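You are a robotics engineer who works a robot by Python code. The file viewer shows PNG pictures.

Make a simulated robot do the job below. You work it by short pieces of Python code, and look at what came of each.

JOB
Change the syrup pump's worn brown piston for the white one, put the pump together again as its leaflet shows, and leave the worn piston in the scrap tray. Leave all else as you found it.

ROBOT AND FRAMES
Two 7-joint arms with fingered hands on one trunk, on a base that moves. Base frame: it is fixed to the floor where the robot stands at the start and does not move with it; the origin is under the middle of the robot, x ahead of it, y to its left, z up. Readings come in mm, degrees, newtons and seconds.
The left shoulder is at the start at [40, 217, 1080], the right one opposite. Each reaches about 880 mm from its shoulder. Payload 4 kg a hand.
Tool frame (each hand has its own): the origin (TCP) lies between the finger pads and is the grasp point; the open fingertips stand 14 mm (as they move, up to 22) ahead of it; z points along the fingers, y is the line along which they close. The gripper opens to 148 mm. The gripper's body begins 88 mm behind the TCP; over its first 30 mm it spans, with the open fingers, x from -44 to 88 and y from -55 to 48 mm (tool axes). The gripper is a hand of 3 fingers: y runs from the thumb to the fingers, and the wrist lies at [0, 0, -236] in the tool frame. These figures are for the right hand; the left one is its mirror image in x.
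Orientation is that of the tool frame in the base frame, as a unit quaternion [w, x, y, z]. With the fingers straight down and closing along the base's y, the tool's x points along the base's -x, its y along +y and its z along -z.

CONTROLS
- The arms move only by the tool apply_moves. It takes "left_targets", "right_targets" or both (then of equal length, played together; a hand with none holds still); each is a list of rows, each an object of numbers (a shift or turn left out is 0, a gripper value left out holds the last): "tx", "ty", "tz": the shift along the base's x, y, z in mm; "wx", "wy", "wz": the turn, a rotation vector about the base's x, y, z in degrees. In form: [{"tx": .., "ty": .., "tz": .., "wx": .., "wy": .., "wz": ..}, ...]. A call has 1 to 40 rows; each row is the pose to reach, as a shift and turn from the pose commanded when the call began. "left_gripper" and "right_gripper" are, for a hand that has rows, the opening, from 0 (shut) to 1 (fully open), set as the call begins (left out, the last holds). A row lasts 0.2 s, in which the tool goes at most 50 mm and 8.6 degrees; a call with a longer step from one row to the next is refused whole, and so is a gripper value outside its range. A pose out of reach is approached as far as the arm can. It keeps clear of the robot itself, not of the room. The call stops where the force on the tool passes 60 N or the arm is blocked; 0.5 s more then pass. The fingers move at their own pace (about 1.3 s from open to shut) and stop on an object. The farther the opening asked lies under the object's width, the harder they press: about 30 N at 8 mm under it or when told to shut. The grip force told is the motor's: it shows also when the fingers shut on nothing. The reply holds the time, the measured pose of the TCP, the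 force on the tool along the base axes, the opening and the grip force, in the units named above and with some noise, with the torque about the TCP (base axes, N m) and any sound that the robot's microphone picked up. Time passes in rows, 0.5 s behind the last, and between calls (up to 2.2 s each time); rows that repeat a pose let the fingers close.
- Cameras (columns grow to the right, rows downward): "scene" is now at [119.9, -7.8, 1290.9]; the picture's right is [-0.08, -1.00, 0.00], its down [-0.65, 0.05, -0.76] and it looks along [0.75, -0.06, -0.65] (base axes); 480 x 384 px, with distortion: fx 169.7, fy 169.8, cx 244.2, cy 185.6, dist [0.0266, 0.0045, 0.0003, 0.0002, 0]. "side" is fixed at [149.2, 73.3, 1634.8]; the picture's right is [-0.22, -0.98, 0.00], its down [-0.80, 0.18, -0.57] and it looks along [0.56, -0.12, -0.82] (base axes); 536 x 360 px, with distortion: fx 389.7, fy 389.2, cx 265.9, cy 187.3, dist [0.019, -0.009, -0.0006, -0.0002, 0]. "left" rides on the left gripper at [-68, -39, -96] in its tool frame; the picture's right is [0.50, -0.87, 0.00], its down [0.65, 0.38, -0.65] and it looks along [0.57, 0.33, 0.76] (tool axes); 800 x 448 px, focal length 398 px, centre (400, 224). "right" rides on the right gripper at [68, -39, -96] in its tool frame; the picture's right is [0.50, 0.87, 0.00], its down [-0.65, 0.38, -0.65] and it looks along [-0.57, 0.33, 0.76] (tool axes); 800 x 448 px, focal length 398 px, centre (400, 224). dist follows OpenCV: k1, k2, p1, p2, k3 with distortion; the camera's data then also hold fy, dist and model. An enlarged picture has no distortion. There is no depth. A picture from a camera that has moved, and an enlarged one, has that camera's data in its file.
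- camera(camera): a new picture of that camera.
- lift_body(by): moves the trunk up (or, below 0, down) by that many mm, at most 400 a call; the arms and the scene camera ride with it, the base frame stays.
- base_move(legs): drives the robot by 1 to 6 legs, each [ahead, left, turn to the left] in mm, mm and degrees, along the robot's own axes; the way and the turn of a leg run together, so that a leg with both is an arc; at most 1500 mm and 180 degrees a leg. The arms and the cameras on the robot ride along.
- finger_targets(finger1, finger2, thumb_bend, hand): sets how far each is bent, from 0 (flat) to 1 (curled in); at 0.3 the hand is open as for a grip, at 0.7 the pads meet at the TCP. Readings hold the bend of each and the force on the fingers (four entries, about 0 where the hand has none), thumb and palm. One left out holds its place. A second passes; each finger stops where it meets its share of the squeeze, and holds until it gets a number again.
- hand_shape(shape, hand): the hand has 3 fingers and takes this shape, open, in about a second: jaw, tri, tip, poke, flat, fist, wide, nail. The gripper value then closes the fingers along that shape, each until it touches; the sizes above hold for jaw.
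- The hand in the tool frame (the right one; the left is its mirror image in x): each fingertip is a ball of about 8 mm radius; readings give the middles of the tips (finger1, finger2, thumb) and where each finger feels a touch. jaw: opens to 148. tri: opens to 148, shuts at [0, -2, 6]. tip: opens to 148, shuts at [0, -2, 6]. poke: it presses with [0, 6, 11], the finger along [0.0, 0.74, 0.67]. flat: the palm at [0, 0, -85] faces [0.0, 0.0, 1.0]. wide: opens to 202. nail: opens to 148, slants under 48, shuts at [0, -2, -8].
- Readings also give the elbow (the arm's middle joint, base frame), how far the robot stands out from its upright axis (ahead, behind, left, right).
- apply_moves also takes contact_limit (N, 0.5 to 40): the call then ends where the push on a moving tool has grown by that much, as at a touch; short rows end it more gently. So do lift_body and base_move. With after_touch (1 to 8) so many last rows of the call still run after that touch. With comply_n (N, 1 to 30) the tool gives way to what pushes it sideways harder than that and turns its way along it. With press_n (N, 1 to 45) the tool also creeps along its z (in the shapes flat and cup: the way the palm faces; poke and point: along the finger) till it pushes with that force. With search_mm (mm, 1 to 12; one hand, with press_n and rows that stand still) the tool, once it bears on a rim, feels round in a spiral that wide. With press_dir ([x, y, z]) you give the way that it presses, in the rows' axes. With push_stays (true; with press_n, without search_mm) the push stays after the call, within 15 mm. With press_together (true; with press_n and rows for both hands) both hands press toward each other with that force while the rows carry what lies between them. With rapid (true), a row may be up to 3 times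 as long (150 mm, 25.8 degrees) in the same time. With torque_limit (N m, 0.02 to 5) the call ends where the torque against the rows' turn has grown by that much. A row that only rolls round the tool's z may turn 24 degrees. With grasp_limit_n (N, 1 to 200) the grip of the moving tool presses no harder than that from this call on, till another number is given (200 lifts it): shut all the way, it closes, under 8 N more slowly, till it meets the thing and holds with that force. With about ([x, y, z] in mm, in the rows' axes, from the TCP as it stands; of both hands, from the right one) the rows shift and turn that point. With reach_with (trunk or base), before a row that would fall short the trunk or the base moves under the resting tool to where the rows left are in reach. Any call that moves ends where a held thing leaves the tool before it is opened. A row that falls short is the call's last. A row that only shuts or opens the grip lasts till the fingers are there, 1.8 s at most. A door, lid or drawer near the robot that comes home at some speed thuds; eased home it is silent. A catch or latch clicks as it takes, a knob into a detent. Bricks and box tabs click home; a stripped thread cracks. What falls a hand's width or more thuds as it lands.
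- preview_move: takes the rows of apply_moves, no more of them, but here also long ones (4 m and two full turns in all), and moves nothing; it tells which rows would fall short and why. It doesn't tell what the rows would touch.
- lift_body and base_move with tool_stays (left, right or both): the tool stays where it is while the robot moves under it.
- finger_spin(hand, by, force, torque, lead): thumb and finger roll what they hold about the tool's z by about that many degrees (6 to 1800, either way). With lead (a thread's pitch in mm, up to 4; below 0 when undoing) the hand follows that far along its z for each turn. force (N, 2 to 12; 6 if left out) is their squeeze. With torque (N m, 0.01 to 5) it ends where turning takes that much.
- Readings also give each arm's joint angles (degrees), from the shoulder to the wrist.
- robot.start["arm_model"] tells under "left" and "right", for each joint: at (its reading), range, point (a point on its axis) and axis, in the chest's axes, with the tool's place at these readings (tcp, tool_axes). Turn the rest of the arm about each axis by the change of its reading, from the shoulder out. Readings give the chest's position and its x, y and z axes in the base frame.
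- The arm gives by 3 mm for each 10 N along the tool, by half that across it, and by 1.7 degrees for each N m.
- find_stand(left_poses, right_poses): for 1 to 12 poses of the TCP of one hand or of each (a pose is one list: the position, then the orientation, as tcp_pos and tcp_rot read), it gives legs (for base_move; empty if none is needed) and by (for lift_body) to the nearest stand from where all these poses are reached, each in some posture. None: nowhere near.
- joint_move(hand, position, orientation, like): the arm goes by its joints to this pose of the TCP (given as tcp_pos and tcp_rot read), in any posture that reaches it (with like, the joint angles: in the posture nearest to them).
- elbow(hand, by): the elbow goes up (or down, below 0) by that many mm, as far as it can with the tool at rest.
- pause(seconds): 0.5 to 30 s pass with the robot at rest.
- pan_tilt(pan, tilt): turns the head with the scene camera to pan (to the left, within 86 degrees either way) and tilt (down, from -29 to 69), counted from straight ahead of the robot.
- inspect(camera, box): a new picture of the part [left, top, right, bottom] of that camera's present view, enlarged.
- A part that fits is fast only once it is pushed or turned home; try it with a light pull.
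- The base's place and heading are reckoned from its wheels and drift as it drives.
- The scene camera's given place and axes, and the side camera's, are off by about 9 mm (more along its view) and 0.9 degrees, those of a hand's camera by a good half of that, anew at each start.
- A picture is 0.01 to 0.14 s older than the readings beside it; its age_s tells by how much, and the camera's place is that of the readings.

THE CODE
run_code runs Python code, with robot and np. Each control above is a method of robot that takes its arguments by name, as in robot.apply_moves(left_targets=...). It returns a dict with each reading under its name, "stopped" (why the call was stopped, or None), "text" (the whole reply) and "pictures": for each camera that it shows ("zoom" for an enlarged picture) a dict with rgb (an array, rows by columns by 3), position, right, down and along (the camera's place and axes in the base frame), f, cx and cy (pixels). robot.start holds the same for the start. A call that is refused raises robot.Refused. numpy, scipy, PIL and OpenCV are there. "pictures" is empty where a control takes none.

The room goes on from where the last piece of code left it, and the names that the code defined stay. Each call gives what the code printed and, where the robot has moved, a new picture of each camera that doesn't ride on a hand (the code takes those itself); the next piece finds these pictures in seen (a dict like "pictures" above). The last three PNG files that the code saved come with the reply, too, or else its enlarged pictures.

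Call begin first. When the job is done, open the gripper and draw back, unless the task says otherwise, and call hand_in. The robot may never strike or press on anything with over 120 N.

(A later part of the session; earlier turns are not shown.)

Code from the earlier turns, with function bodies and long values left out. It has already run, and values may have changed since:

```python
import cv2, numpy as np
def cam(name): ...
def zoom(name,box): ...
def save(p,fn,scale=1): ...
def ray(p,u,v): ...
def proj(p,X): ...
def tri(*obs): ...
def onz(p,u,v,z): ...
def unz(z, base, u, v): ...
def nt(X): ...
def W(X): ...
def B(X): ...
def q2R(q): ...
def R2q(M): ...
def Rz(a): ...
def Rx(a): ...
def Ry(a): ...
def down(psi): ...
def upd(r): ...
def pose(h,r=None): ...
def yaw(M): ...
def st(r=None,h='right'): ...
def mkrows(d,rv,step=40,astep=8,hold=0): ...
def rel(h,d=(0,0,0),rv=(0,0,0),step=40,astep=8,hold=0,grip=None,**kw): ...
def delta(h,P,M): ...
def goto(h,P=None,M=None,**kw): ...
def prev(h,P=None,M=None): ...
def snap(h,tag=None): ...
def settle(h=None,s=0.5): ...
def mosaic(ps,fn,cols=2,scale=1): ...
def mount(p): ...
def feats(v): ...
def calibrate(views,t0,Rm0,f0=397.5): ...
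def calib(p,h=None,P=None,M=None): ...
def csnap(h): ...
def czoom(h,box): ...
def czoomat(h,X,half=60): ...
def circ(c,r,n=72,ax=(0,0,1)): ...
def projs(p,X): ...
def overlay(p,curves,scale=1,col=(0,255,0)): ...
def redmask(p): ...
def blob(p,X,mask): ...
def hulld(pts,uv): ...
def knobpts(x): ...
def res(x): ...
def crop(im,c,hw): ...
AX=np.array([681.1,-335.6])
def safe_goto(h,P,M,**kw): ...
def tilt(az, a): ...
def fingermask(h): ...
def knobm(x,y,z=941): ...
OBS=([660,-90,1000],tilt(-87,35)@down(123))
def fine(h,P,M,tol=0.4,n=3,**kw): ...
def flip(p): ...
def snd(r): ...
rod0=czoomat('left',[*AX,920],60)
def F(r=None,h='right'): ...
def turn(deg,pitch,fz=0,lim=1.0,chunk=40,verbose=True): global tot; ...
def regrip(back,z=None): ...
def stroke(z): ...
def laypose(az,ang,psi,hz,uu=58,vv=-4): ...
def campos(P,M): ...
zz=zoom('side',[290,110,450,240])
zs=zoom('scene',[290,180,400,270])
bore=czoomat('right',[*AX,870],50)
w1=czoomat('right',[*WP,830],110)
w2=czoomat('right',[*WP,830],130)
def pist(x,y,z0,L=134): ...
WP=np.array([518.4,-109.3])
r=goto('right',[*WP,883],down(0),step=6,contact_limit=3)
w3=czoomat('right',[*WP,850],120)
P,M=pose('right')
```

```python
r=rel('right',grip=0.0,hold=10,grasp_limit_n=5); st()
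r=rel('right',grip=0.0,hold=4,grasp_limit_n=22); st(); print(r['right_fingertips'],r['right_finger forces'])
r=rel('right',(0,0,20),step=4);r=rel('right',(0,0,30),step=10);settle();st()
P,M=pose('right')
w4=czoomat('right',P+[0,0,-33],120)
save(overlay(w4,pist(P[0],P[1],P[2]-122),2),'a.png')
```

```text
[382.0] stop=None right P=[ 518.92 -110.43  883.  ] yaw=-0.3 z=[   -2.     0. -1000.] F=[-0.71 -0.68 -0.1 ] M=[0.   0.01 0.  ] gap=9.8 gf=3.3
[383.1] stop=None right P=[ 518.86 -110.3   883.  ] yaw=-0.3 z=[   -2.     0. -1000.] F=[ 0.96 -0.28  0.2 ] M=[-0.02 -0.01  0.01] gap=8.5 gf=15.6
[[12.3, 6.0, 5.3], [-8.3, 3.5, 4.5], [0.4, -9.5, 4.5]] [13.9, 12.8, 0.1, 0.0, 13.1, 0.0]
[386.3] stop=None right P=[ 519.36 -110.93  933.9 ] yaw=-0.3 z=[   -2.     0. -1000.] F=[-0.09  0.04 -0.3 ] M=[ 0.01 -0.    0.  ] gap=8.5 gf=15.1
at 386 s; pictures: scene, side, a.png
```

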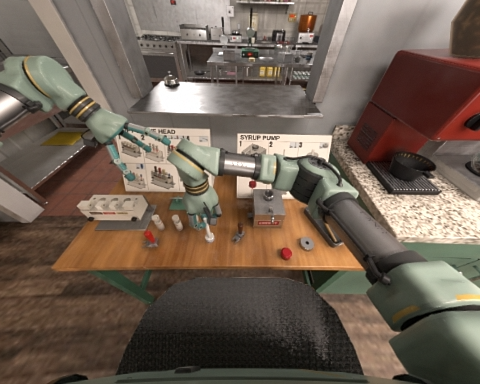

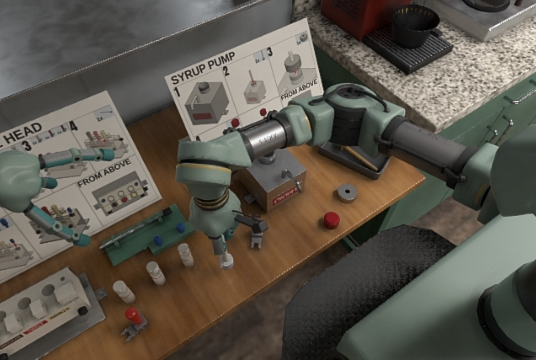

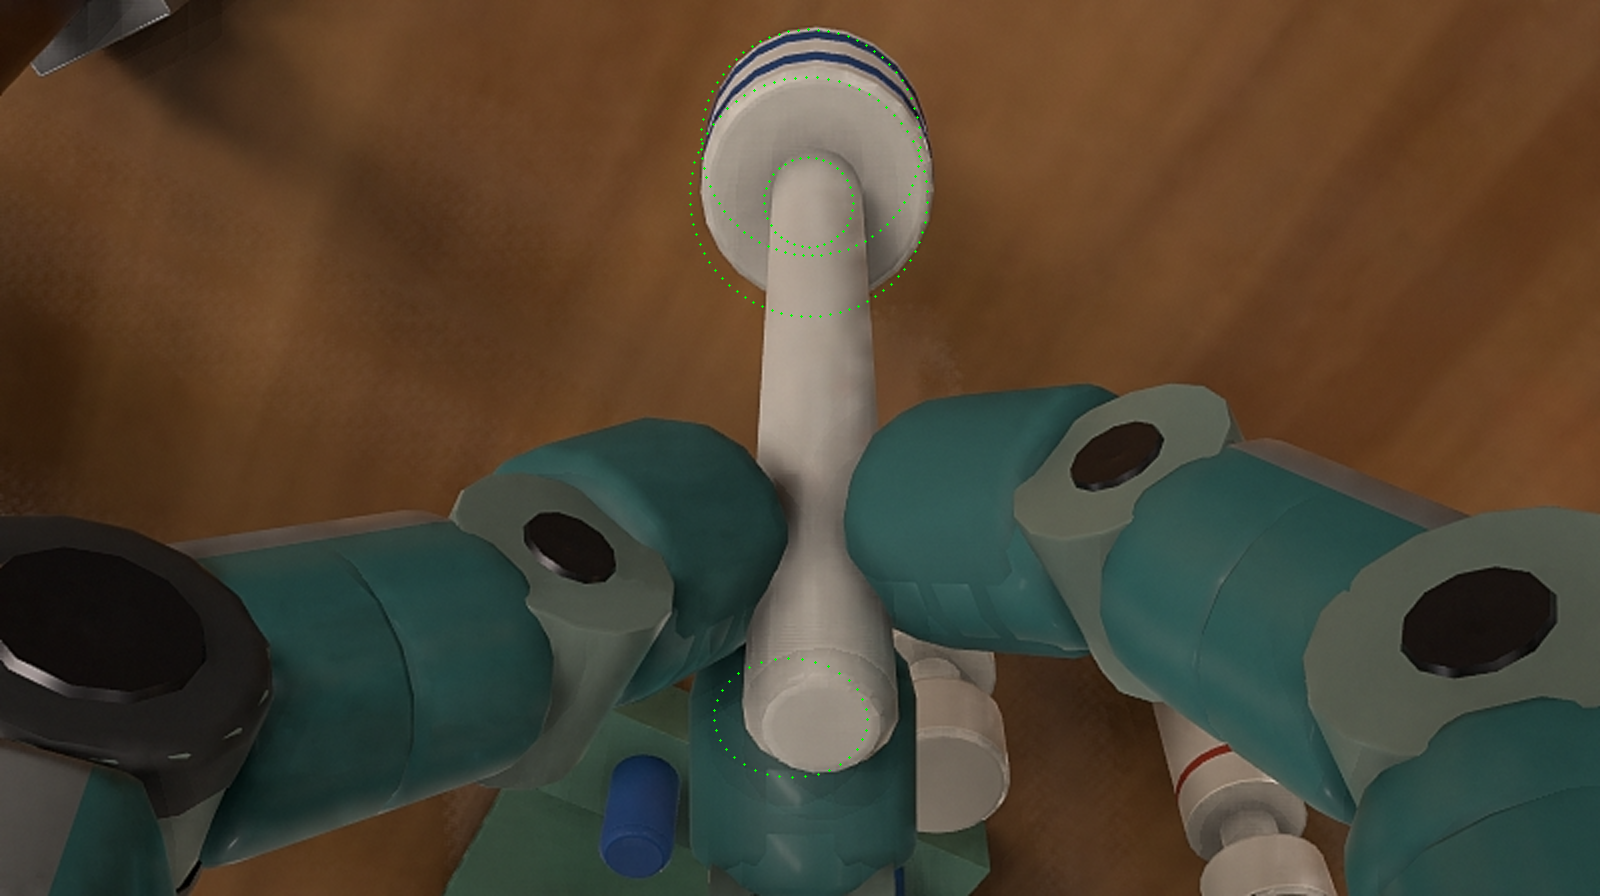

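```python
r=safe_goto('right',[*WP,1045],down(0),step=15)
r=safe_goto('right',[*AX,1045],down(0),step=12);st()
r=safe_goto('left',*OBS,step=25);
r=goto('right',[*AX,1018],down(0),step=5,contact_limit=2);settle();st(h=None)
P,M=pose('right')
zr=czoomat('right',[*AX,900],45);zl=czoomat('left',[*AX,900],40);zl2=czoomat('left',[*AX,960],100)
neck=[circ([*AX,886],20.5),circ([*AX,886],16.5)]
save(overlay(zr,neck,2),'a.png');save(flip(overlay(zl,neck,2)),'b.png');save(flip(zl2),'c.png')
```

```text
[393.7] stop=None right P=[ 682.98 -335.69 1044.9 ] yaw=-0.2 z=[   -4.    -1. -1000.] F=[ 0.57 -0.99 -0.4 ] M=[ 0.01 -0.   -0.01] gap=8.5 gf=14.6
[398.2] stop=None left P=[ 658.45  -90.23 1000.5 ] yaw=128.2 z=[  31. -574. -818.] F=[-0.02  0.76 -0.6 ] M=[ 0.   -0.02  0.01] gap=147.6 gf=0.0
[398.2] stop=None right P=[ 681.43 -336.58 1018.6 ] yaw=-0.2 z=[   -4.    -1. -1000.] F=[-0.18  0.61 -0.3 ] M=[ 0.02 -0.01 -0.01] gap=9.1 gf=15.5
at 398 s; pictures: scene, side, a.png, b.png, c.png
```

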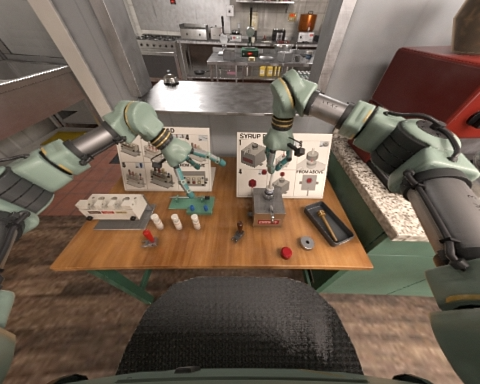

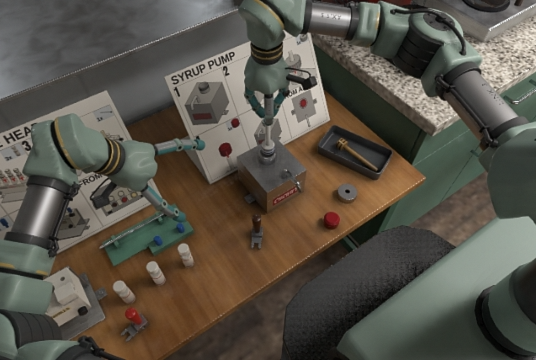

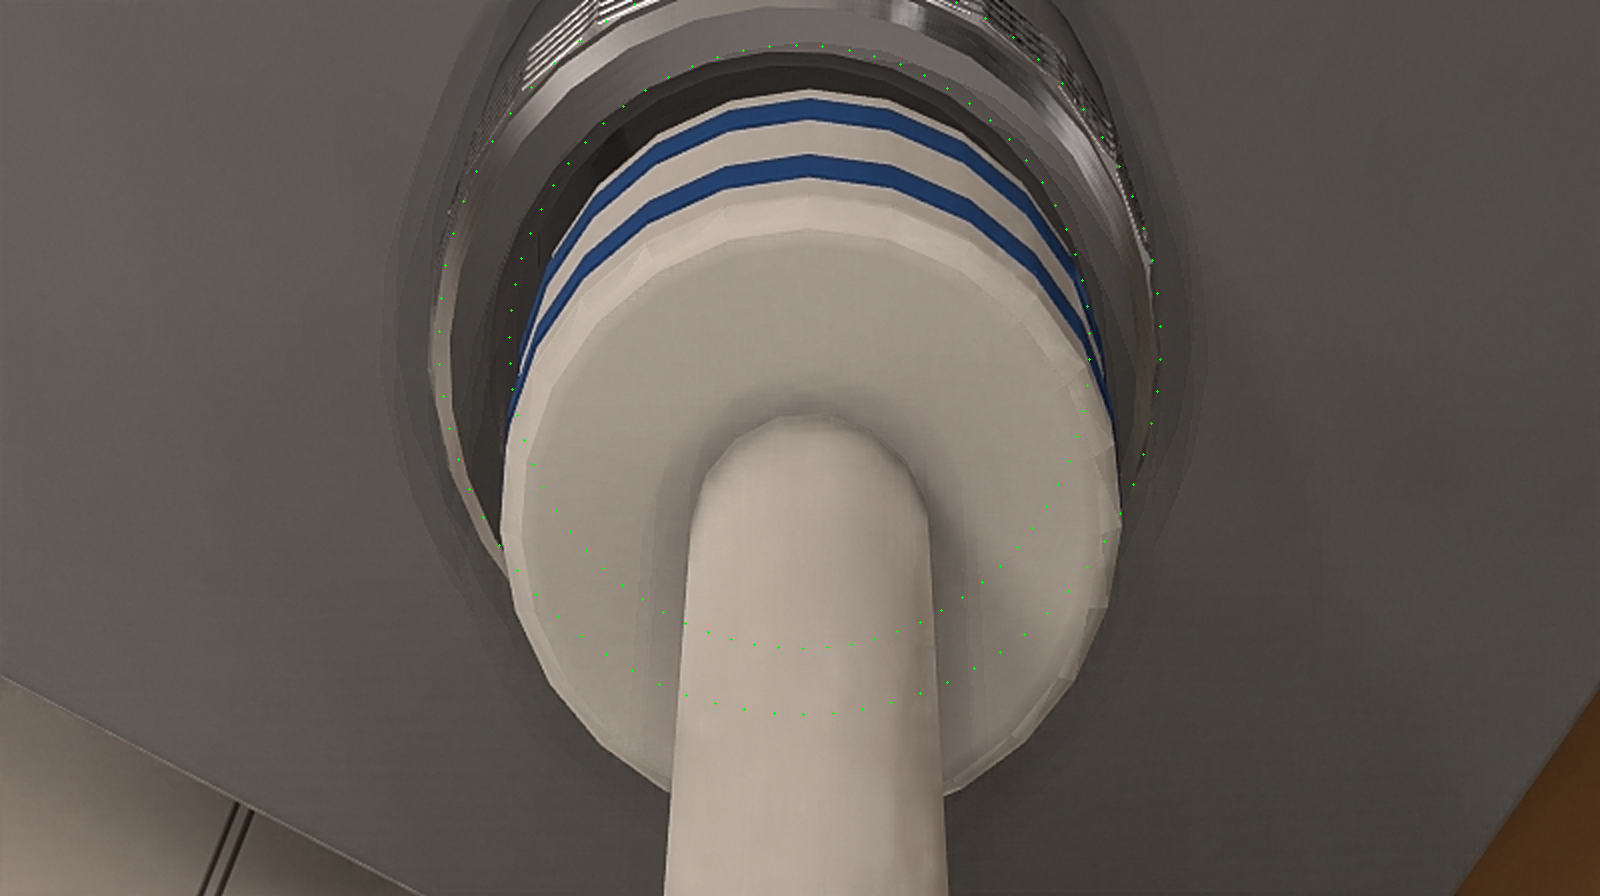

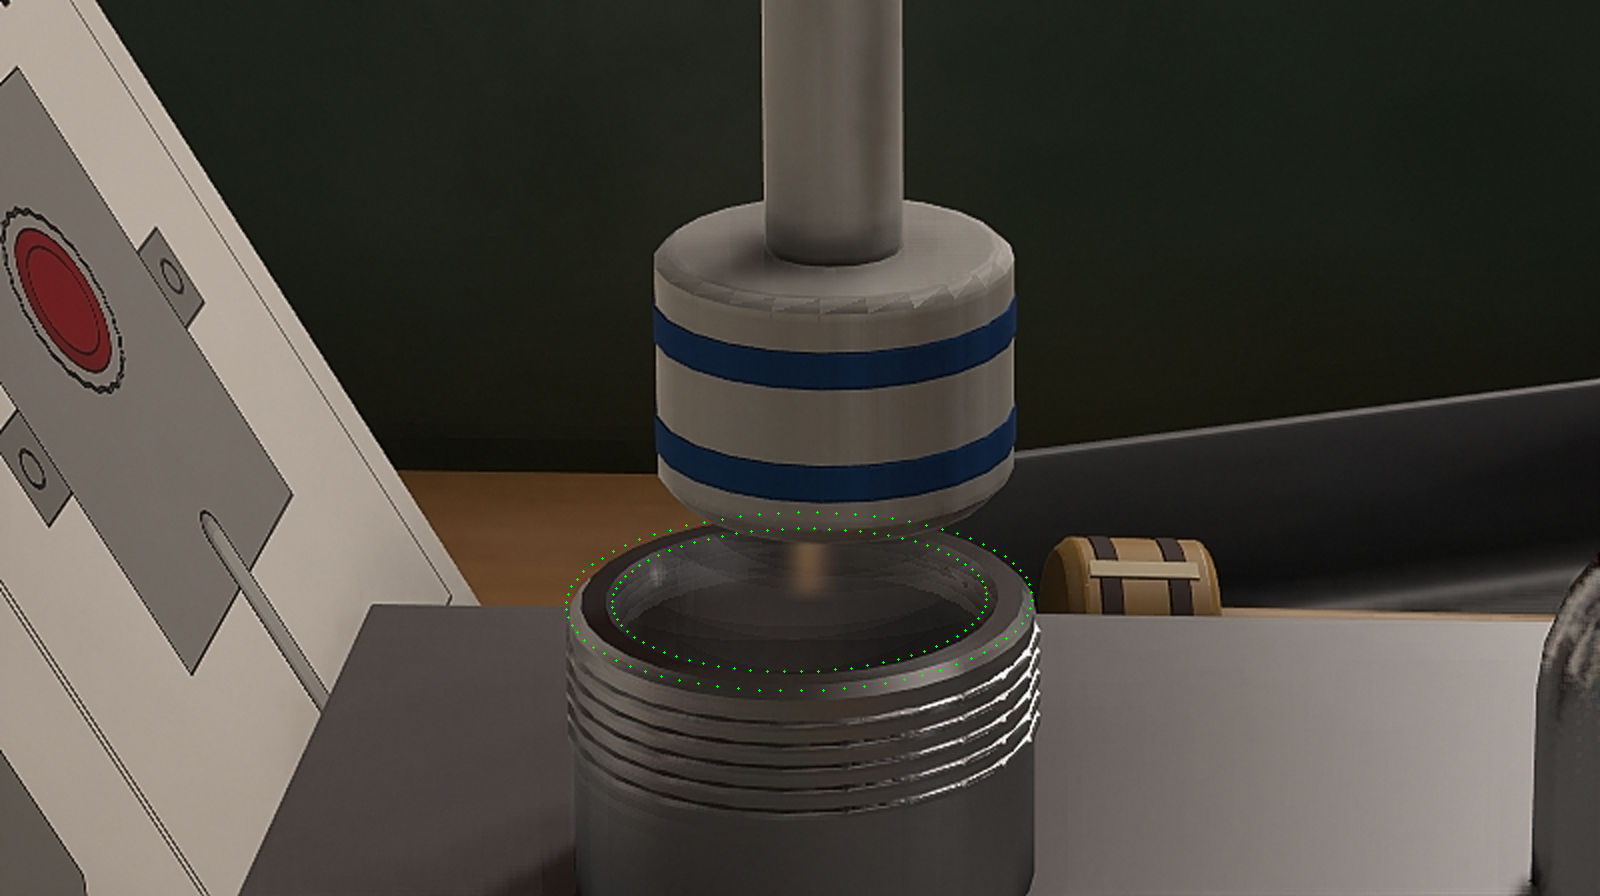

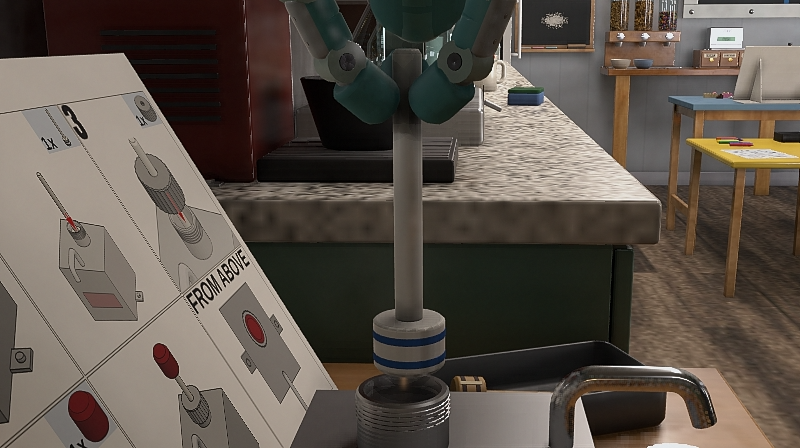

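```python
r=rel('right',(2.9,0.4,-7),step=2,contact_limit=2,hold=1);settle();st()
zr=czoomat('right',[*AX,895],45);zl=czoomat('left',[*AX,895],40)
save(zr,'a.png',2);save(flip(zl),'b.png',2)
```

```text
[400.3] stop=None right P=[ 682.59 -335.32 1011.5 ] yaw=-0.2 z=[   -4.    -1. -1000.] F=[ 0.32 -0.02 -0.7 ] M=[-0.   -0.03 -0.02] gap=9.0 gf=14.5
at 400 s; pictures: scene, side, a.png, b.png
```

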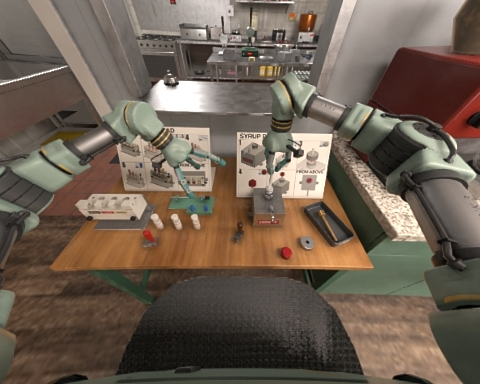

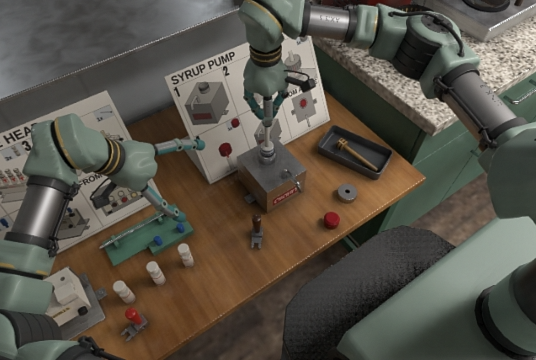

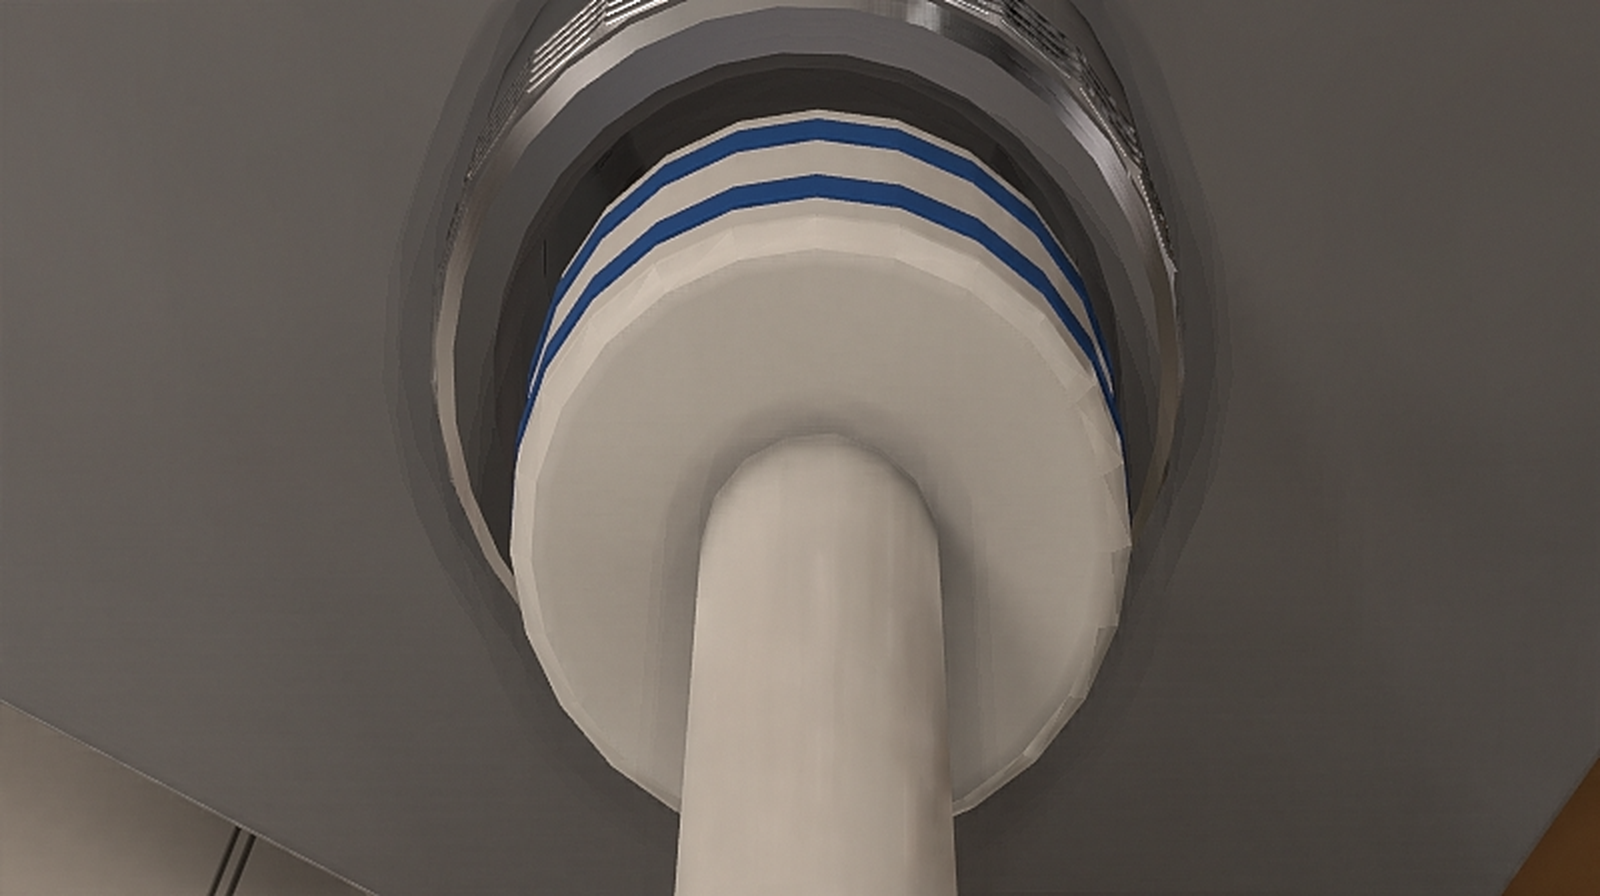

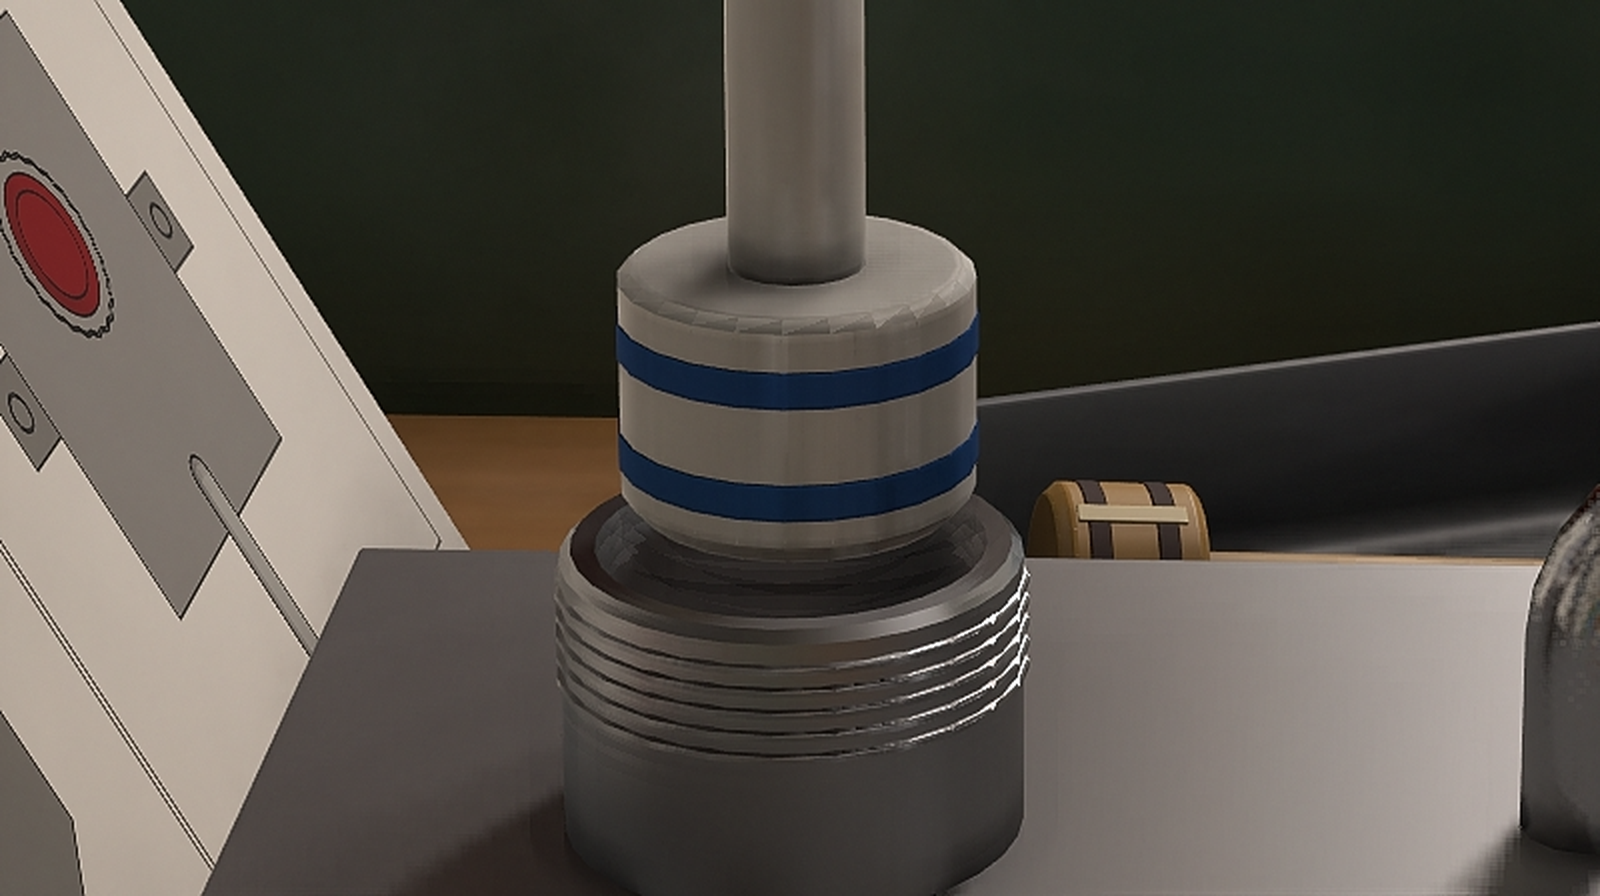

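```python
r=rel('right',(0.6,-0.55,-1),step=2,contact_limit=2)
ims=[]
for dz,stp in ((-10,1),(-15,1.5),(-20,2),(-15,2),(-14,1)):
    r=rel('right',(0,0,dz),step=stp,contact_limit=3); st(); snd(r)
    ims.append(flip(czoomat('left',[*AX,930],85)))
    if r['stopped']: break
mosaic(ims[-3:]+[csnap('right')],'a.png',2)
```

```text
[403.7] stop=None right P=[ 684.85 -336.13 1000.6 ] yaw=-0.2 z=[   -4.    -1. -1000.] F=[ 0.22  0.02 -0.1 ] M=[0.   0.   0.02] gap=9.0 gf=15.3
[406.3] stop=None right P=[ 684.09 -335.6   985.9 ] yaw=-0.2 z=[   -4.    -1. -1000.] F=[-0.28  0.11 -0.3 ] M=[-0.02 -0.03 -0.05] gap=9.0 gf=15.5
[408.9] stop=None right P=[ 684.26 -336.53  965.7 ] yaw=-0.2 z=[   -4.    -1. -1000.] F=[-0.22  0.52 -0.4 ] M=[-0.01  0.03 -0.01] gap=9.0 gf=15.3
[411.1] stop=None right P=[ 683.59 -336.59  951.6 ] yaw=-0.2 z=[   -4.    -1. -1000.] F=[-0.59  0.13  0.3 ] M=[ 0.03  0.01 -0.03] gap=9.0 gf=15.3
[414.1] stop=stopped in row 12 (right hand): the force on the tool changed by as much as was asked; the commanded pose now lies on the row's line, as far along as the tool got right P=[ 683.44 -337.5   941.6 ] yaw=-0.2 z=[   -4.    -1. -1000.] F=[ 0.95 -0.06  0.4 ] M=[-0.01 -0.02  0.  ] gap=9.4 gf=20.6
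  >> ["stopped in row 12 (right hand): the force on the tool changed by as much as was asked; the commanded pose now lies on the row's line, as far along as the tool got"]
at 414 s; pictures: scene, side, a.png
```

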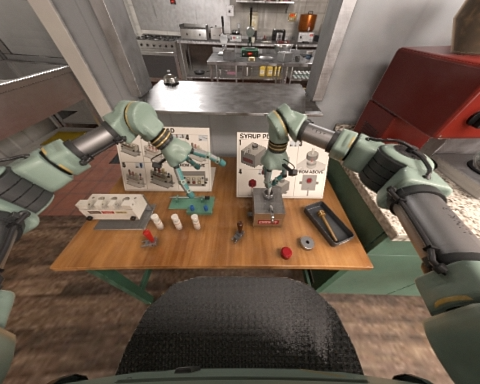

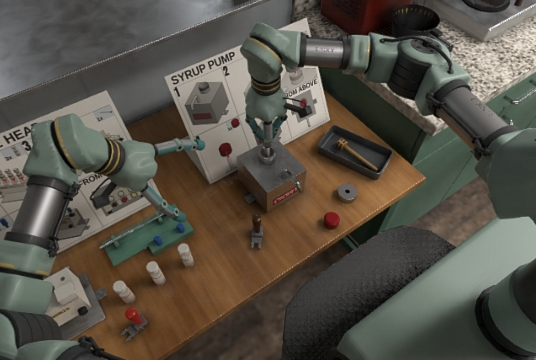

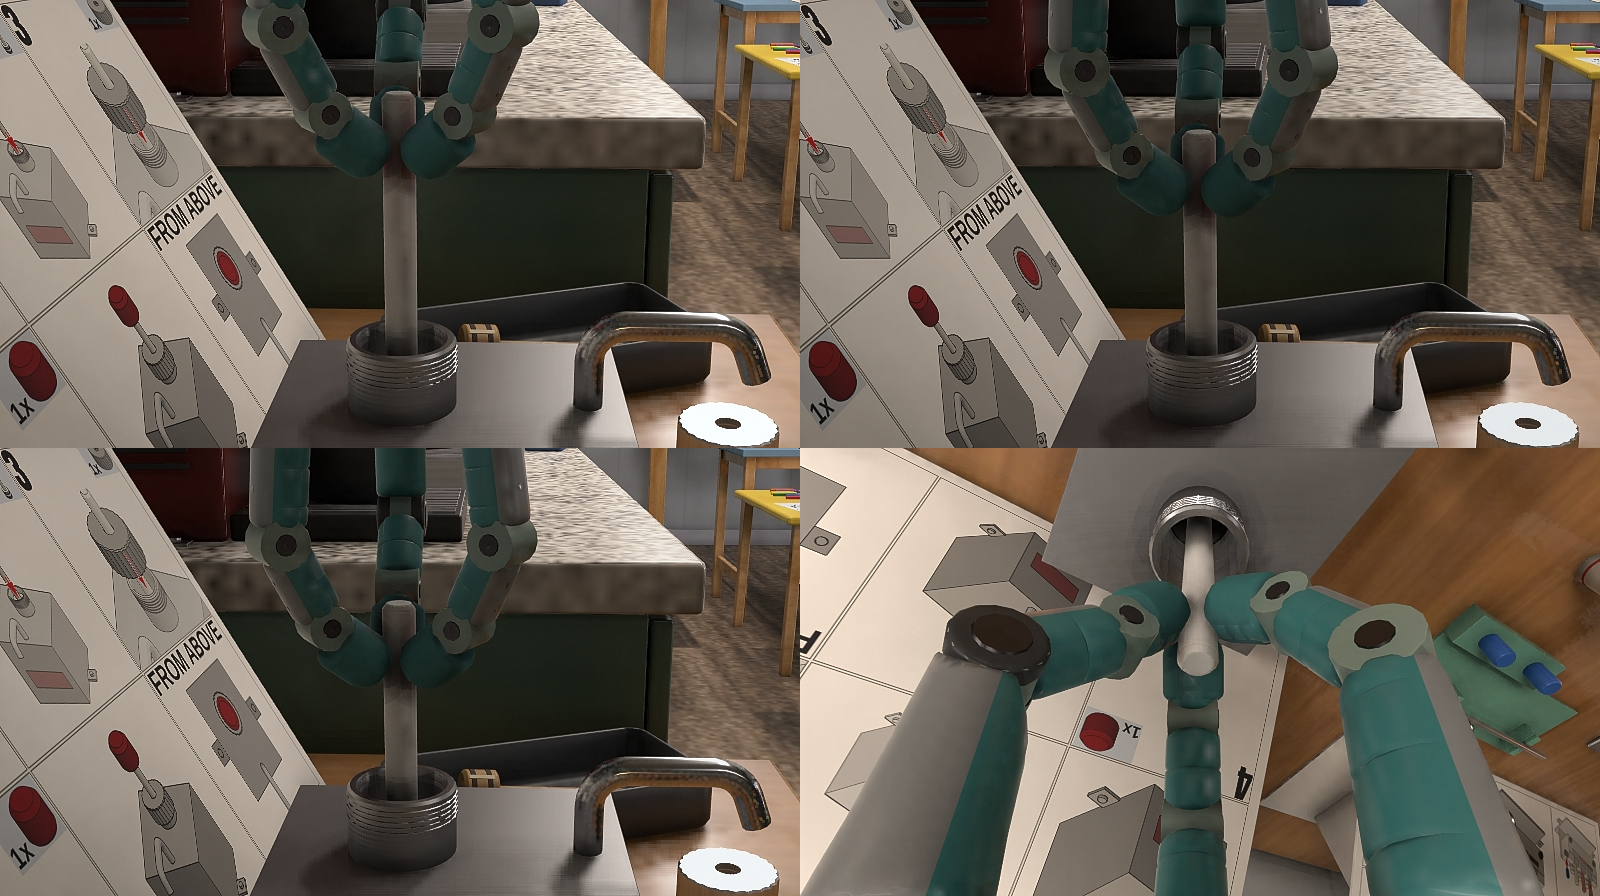

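```python
r=rel('right',grip=0.25,hold=2);st()
r=rel('right',(0,0,30),step=8);r=rel('right',(0,0,45),step=20);settle()
rod1=czoomat('left',[*AX,920],60)
COP2=np.array([522.3,-481.8])
r=safe_goto('right',[*COP2,1010],down(0),step=30,grip=0.46)
r=safe_goto('right',[*COP2,840],down(0),step=25);settle();st();print(W(r['right_elbow']))
a=czoomat('right',[*COP2,783],90)
mosaic([flip(overlay(rod0,[circ([*AX,954],6)])),flip(overlay(rod1,[circ([*AX,954],6)])),overlay(a,[circ([*COP2,783],25),circ([*COP2,783],6.7)])],'a.png',2)
```

```text
[415.6] stop=None right P=[ 683.49 -337.63  941.3 ] yaw=-0.2 z=[   -4.    -1. -1000.] F=[-0.07 -0.19  0.4 ] M=[0.   0.01 0.03] gap=36.7 gf=0.2
[423.6] stop=None right P=[ 521.81 -480.46  839.5 ] yaw=0.4 z=[    6.     9. -1000.] F=[-0.32 -0.52 -0.7 ] M=[-0.01  0.   -0.01] gap=68.0 gf=0.0
[ 369.78 -717.68 1095.5 ]
at 424 s; pictures: scene, side, a.png
```

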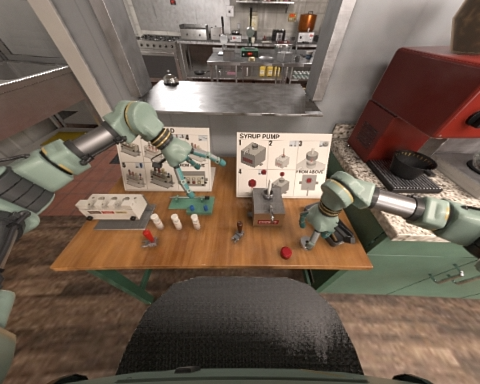

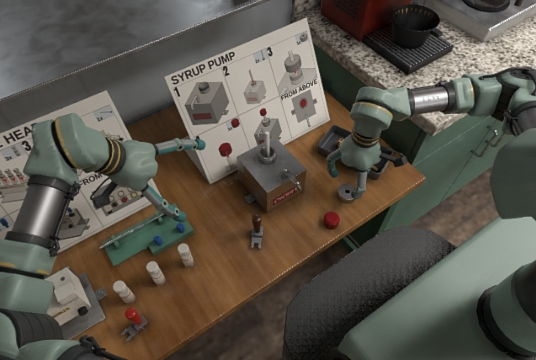

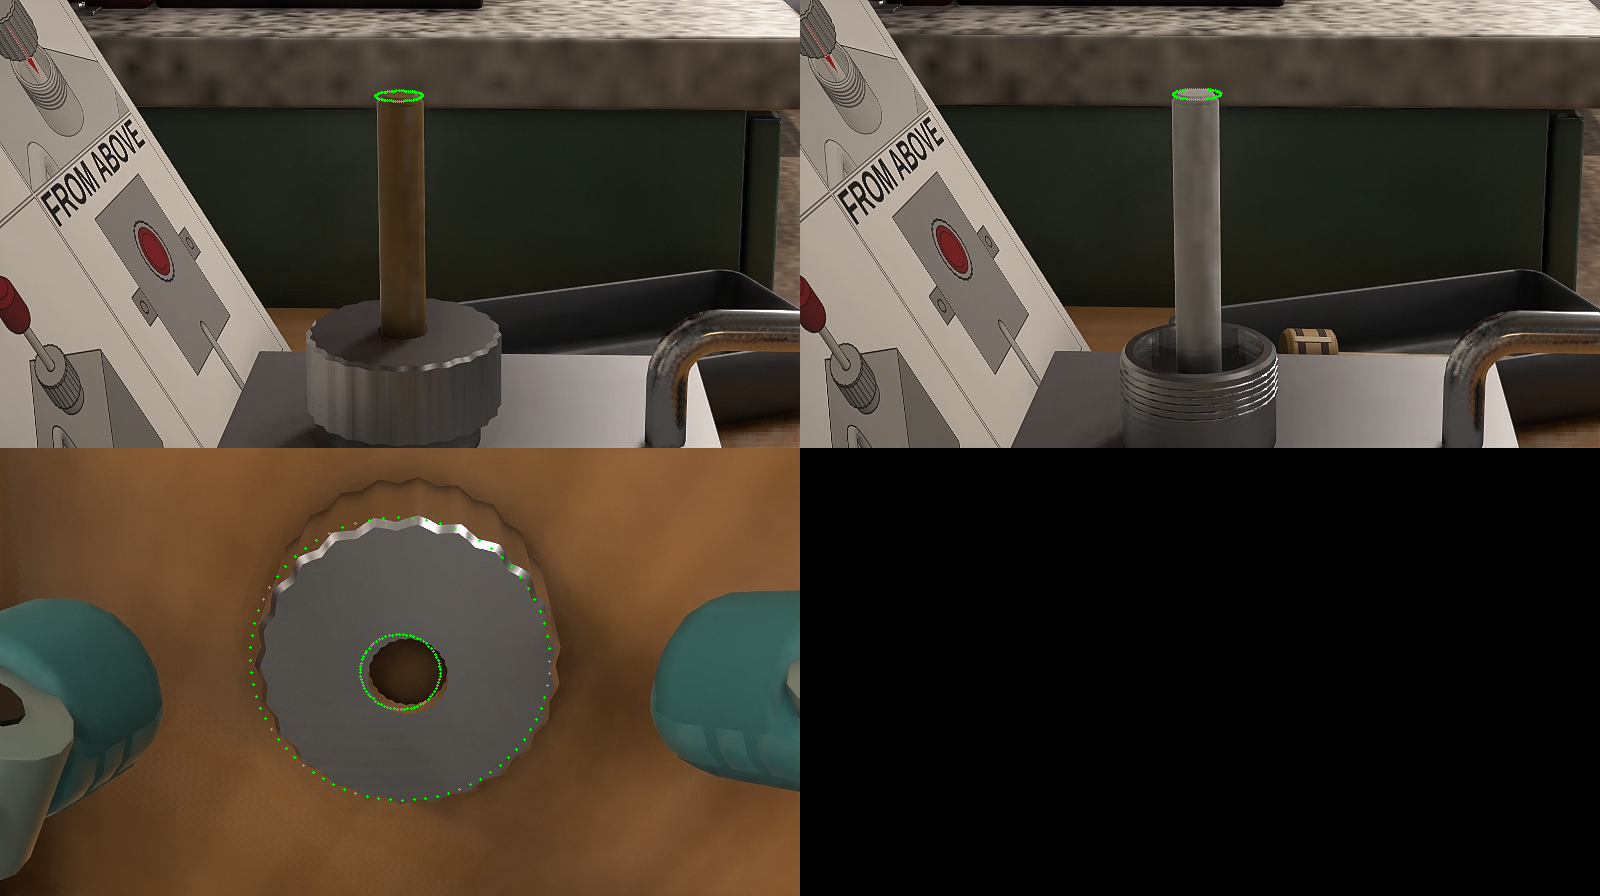

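```python
COP2=np.array([522.1,-480.6])
r=goto('right',[*COP2,800],down(0),step=10,contact_limit=4);settle();st()
r=goto('right',[*COP2,779.5],down(0),step=3,contact_limit=3);settle();st()
r=rel('right',grip=0.24,hold=8,grasp_limit_n=6); st()
r=rel('right',grip=0.20,hold=4,grasp_limit_n=30); st(); print(r['right_fingertips'],r['right_finger forces'])
Pg,Mg=pose('right')
g0=czoomat('right',Pg,90)
r=rel('right',(0,0,15),step=4);r=rel('right',(0,0,45),step=15);settle();st()
P,M=pose('right');g1=czoomat('right',P,90)
mosaic([overlay(g0,[circ([Pg[0],Pg[1],783],25),circ([Pg[0],Pg[1],783],6.7)]),overlay(g1,[circ(P+[0,0,783-Pg[2]],25),circ(P+[0,0,783-Pg[2]],6.7)])],'a.png',2)
```

```text
[426.1] stop=None right P=[ 522.54 -481.08  800.  ] yaw=-0.3 z=[    0.     0. -1000.] F=[-0.52 -0.22 -0.9 ] M=[-0.01 -0.02  0.03] gap=68.0 gf=0.0
[428.5] stop=None right P=[ 522.95 -480.59  780.1 ] yaw=-0.3 z=[    0.     0. -1000.] F=[0.47 0.89 0.  ] M=[-0.03  0.03 -0.01] gap=68.0 gf=0.1
[431.0] stop=None right P=[ 523.04 -480.63  780.  ] yaw=-0.3 z=[    0.     0. -1000.] F=[ 0.37 -0.69 -0.2 ] M=[0.01 0.02 0.01] gap=46.1 gf=5.8
[432.4] stop=None right P=[ 522.95 -480.59  779.8 ] yaw=-0.3 z=[    0.     0. -1000.] F=[0.73 0.46 0.9 ] M=[-0.   -0.05  0.02] gap=45.4 gf=29.9
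[[25.3, 14.4, 4.9], [-27.2, 15.9, 5.6], [0.5, -28.6, 4.7]] [26.1, 26.2, 0.0, 0.1, 27.4, 0.0]
[435.4] stop=None right P=[ 520.68 -480.86  840.4 ] yaw=-0.2 z=[   -6.    -1. -1000.] F=[ 0.35  0.61 -1.3 ] M=[ 0.02 -0.01 -0.01] gap=45.8 gf=29.9
at 435 s; pictures: scene, side, a.png
```

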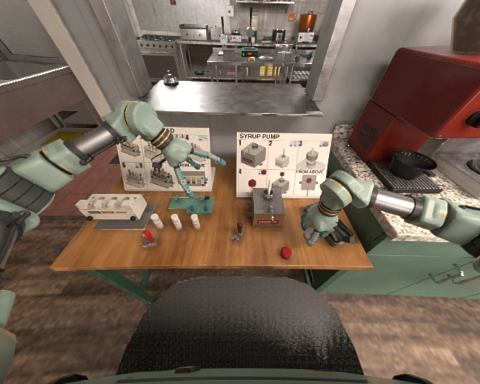

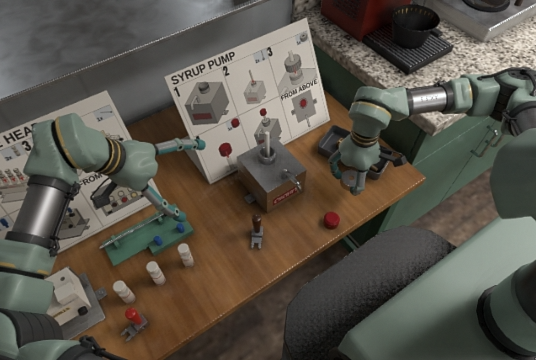

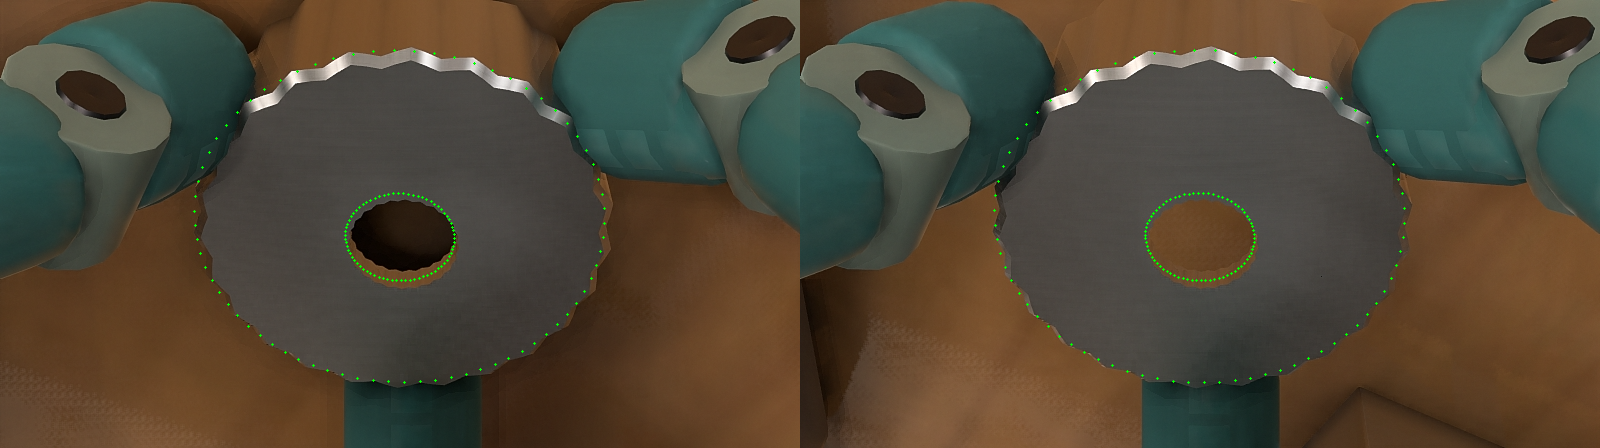

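```python
r=safe_goto('right',[*COP2,1020],down(0),step=25)
r=safe_goto('right',[*AX,1020],down(0),step=20);settle()
r=goto('right',[*AX,982],down(0),step=5,contact_limit=2);settle();st()
P,M=pose('right')
zr=czoomat('right',[*AX,955],110);zl=czoomat('left',[*AX,960],40)
rodc=[circ([*AX,z],6,36) for z in (900,920,940,952.5)]
save(overlay(zr,rodc+[circ([*AX,P[2]+3.5],6.6,36)],2),'a.png');save(flip(overlay(zl,rodc+[circ([*AX,P[2]-19],25)],2)),'b.png')
```

```text
[444.0] stop=None right P=[ 680.12 -335.29  980.1 ] yaw=-0.2 z=[   -0.    -2. -1000.] F=[-0.54 -0.54 -1.8 ] M=[-0.02  0.01  0.01] gap=45.8 gf=30.0
at 444 s; pictures: scene, side, a.png, b.png
```

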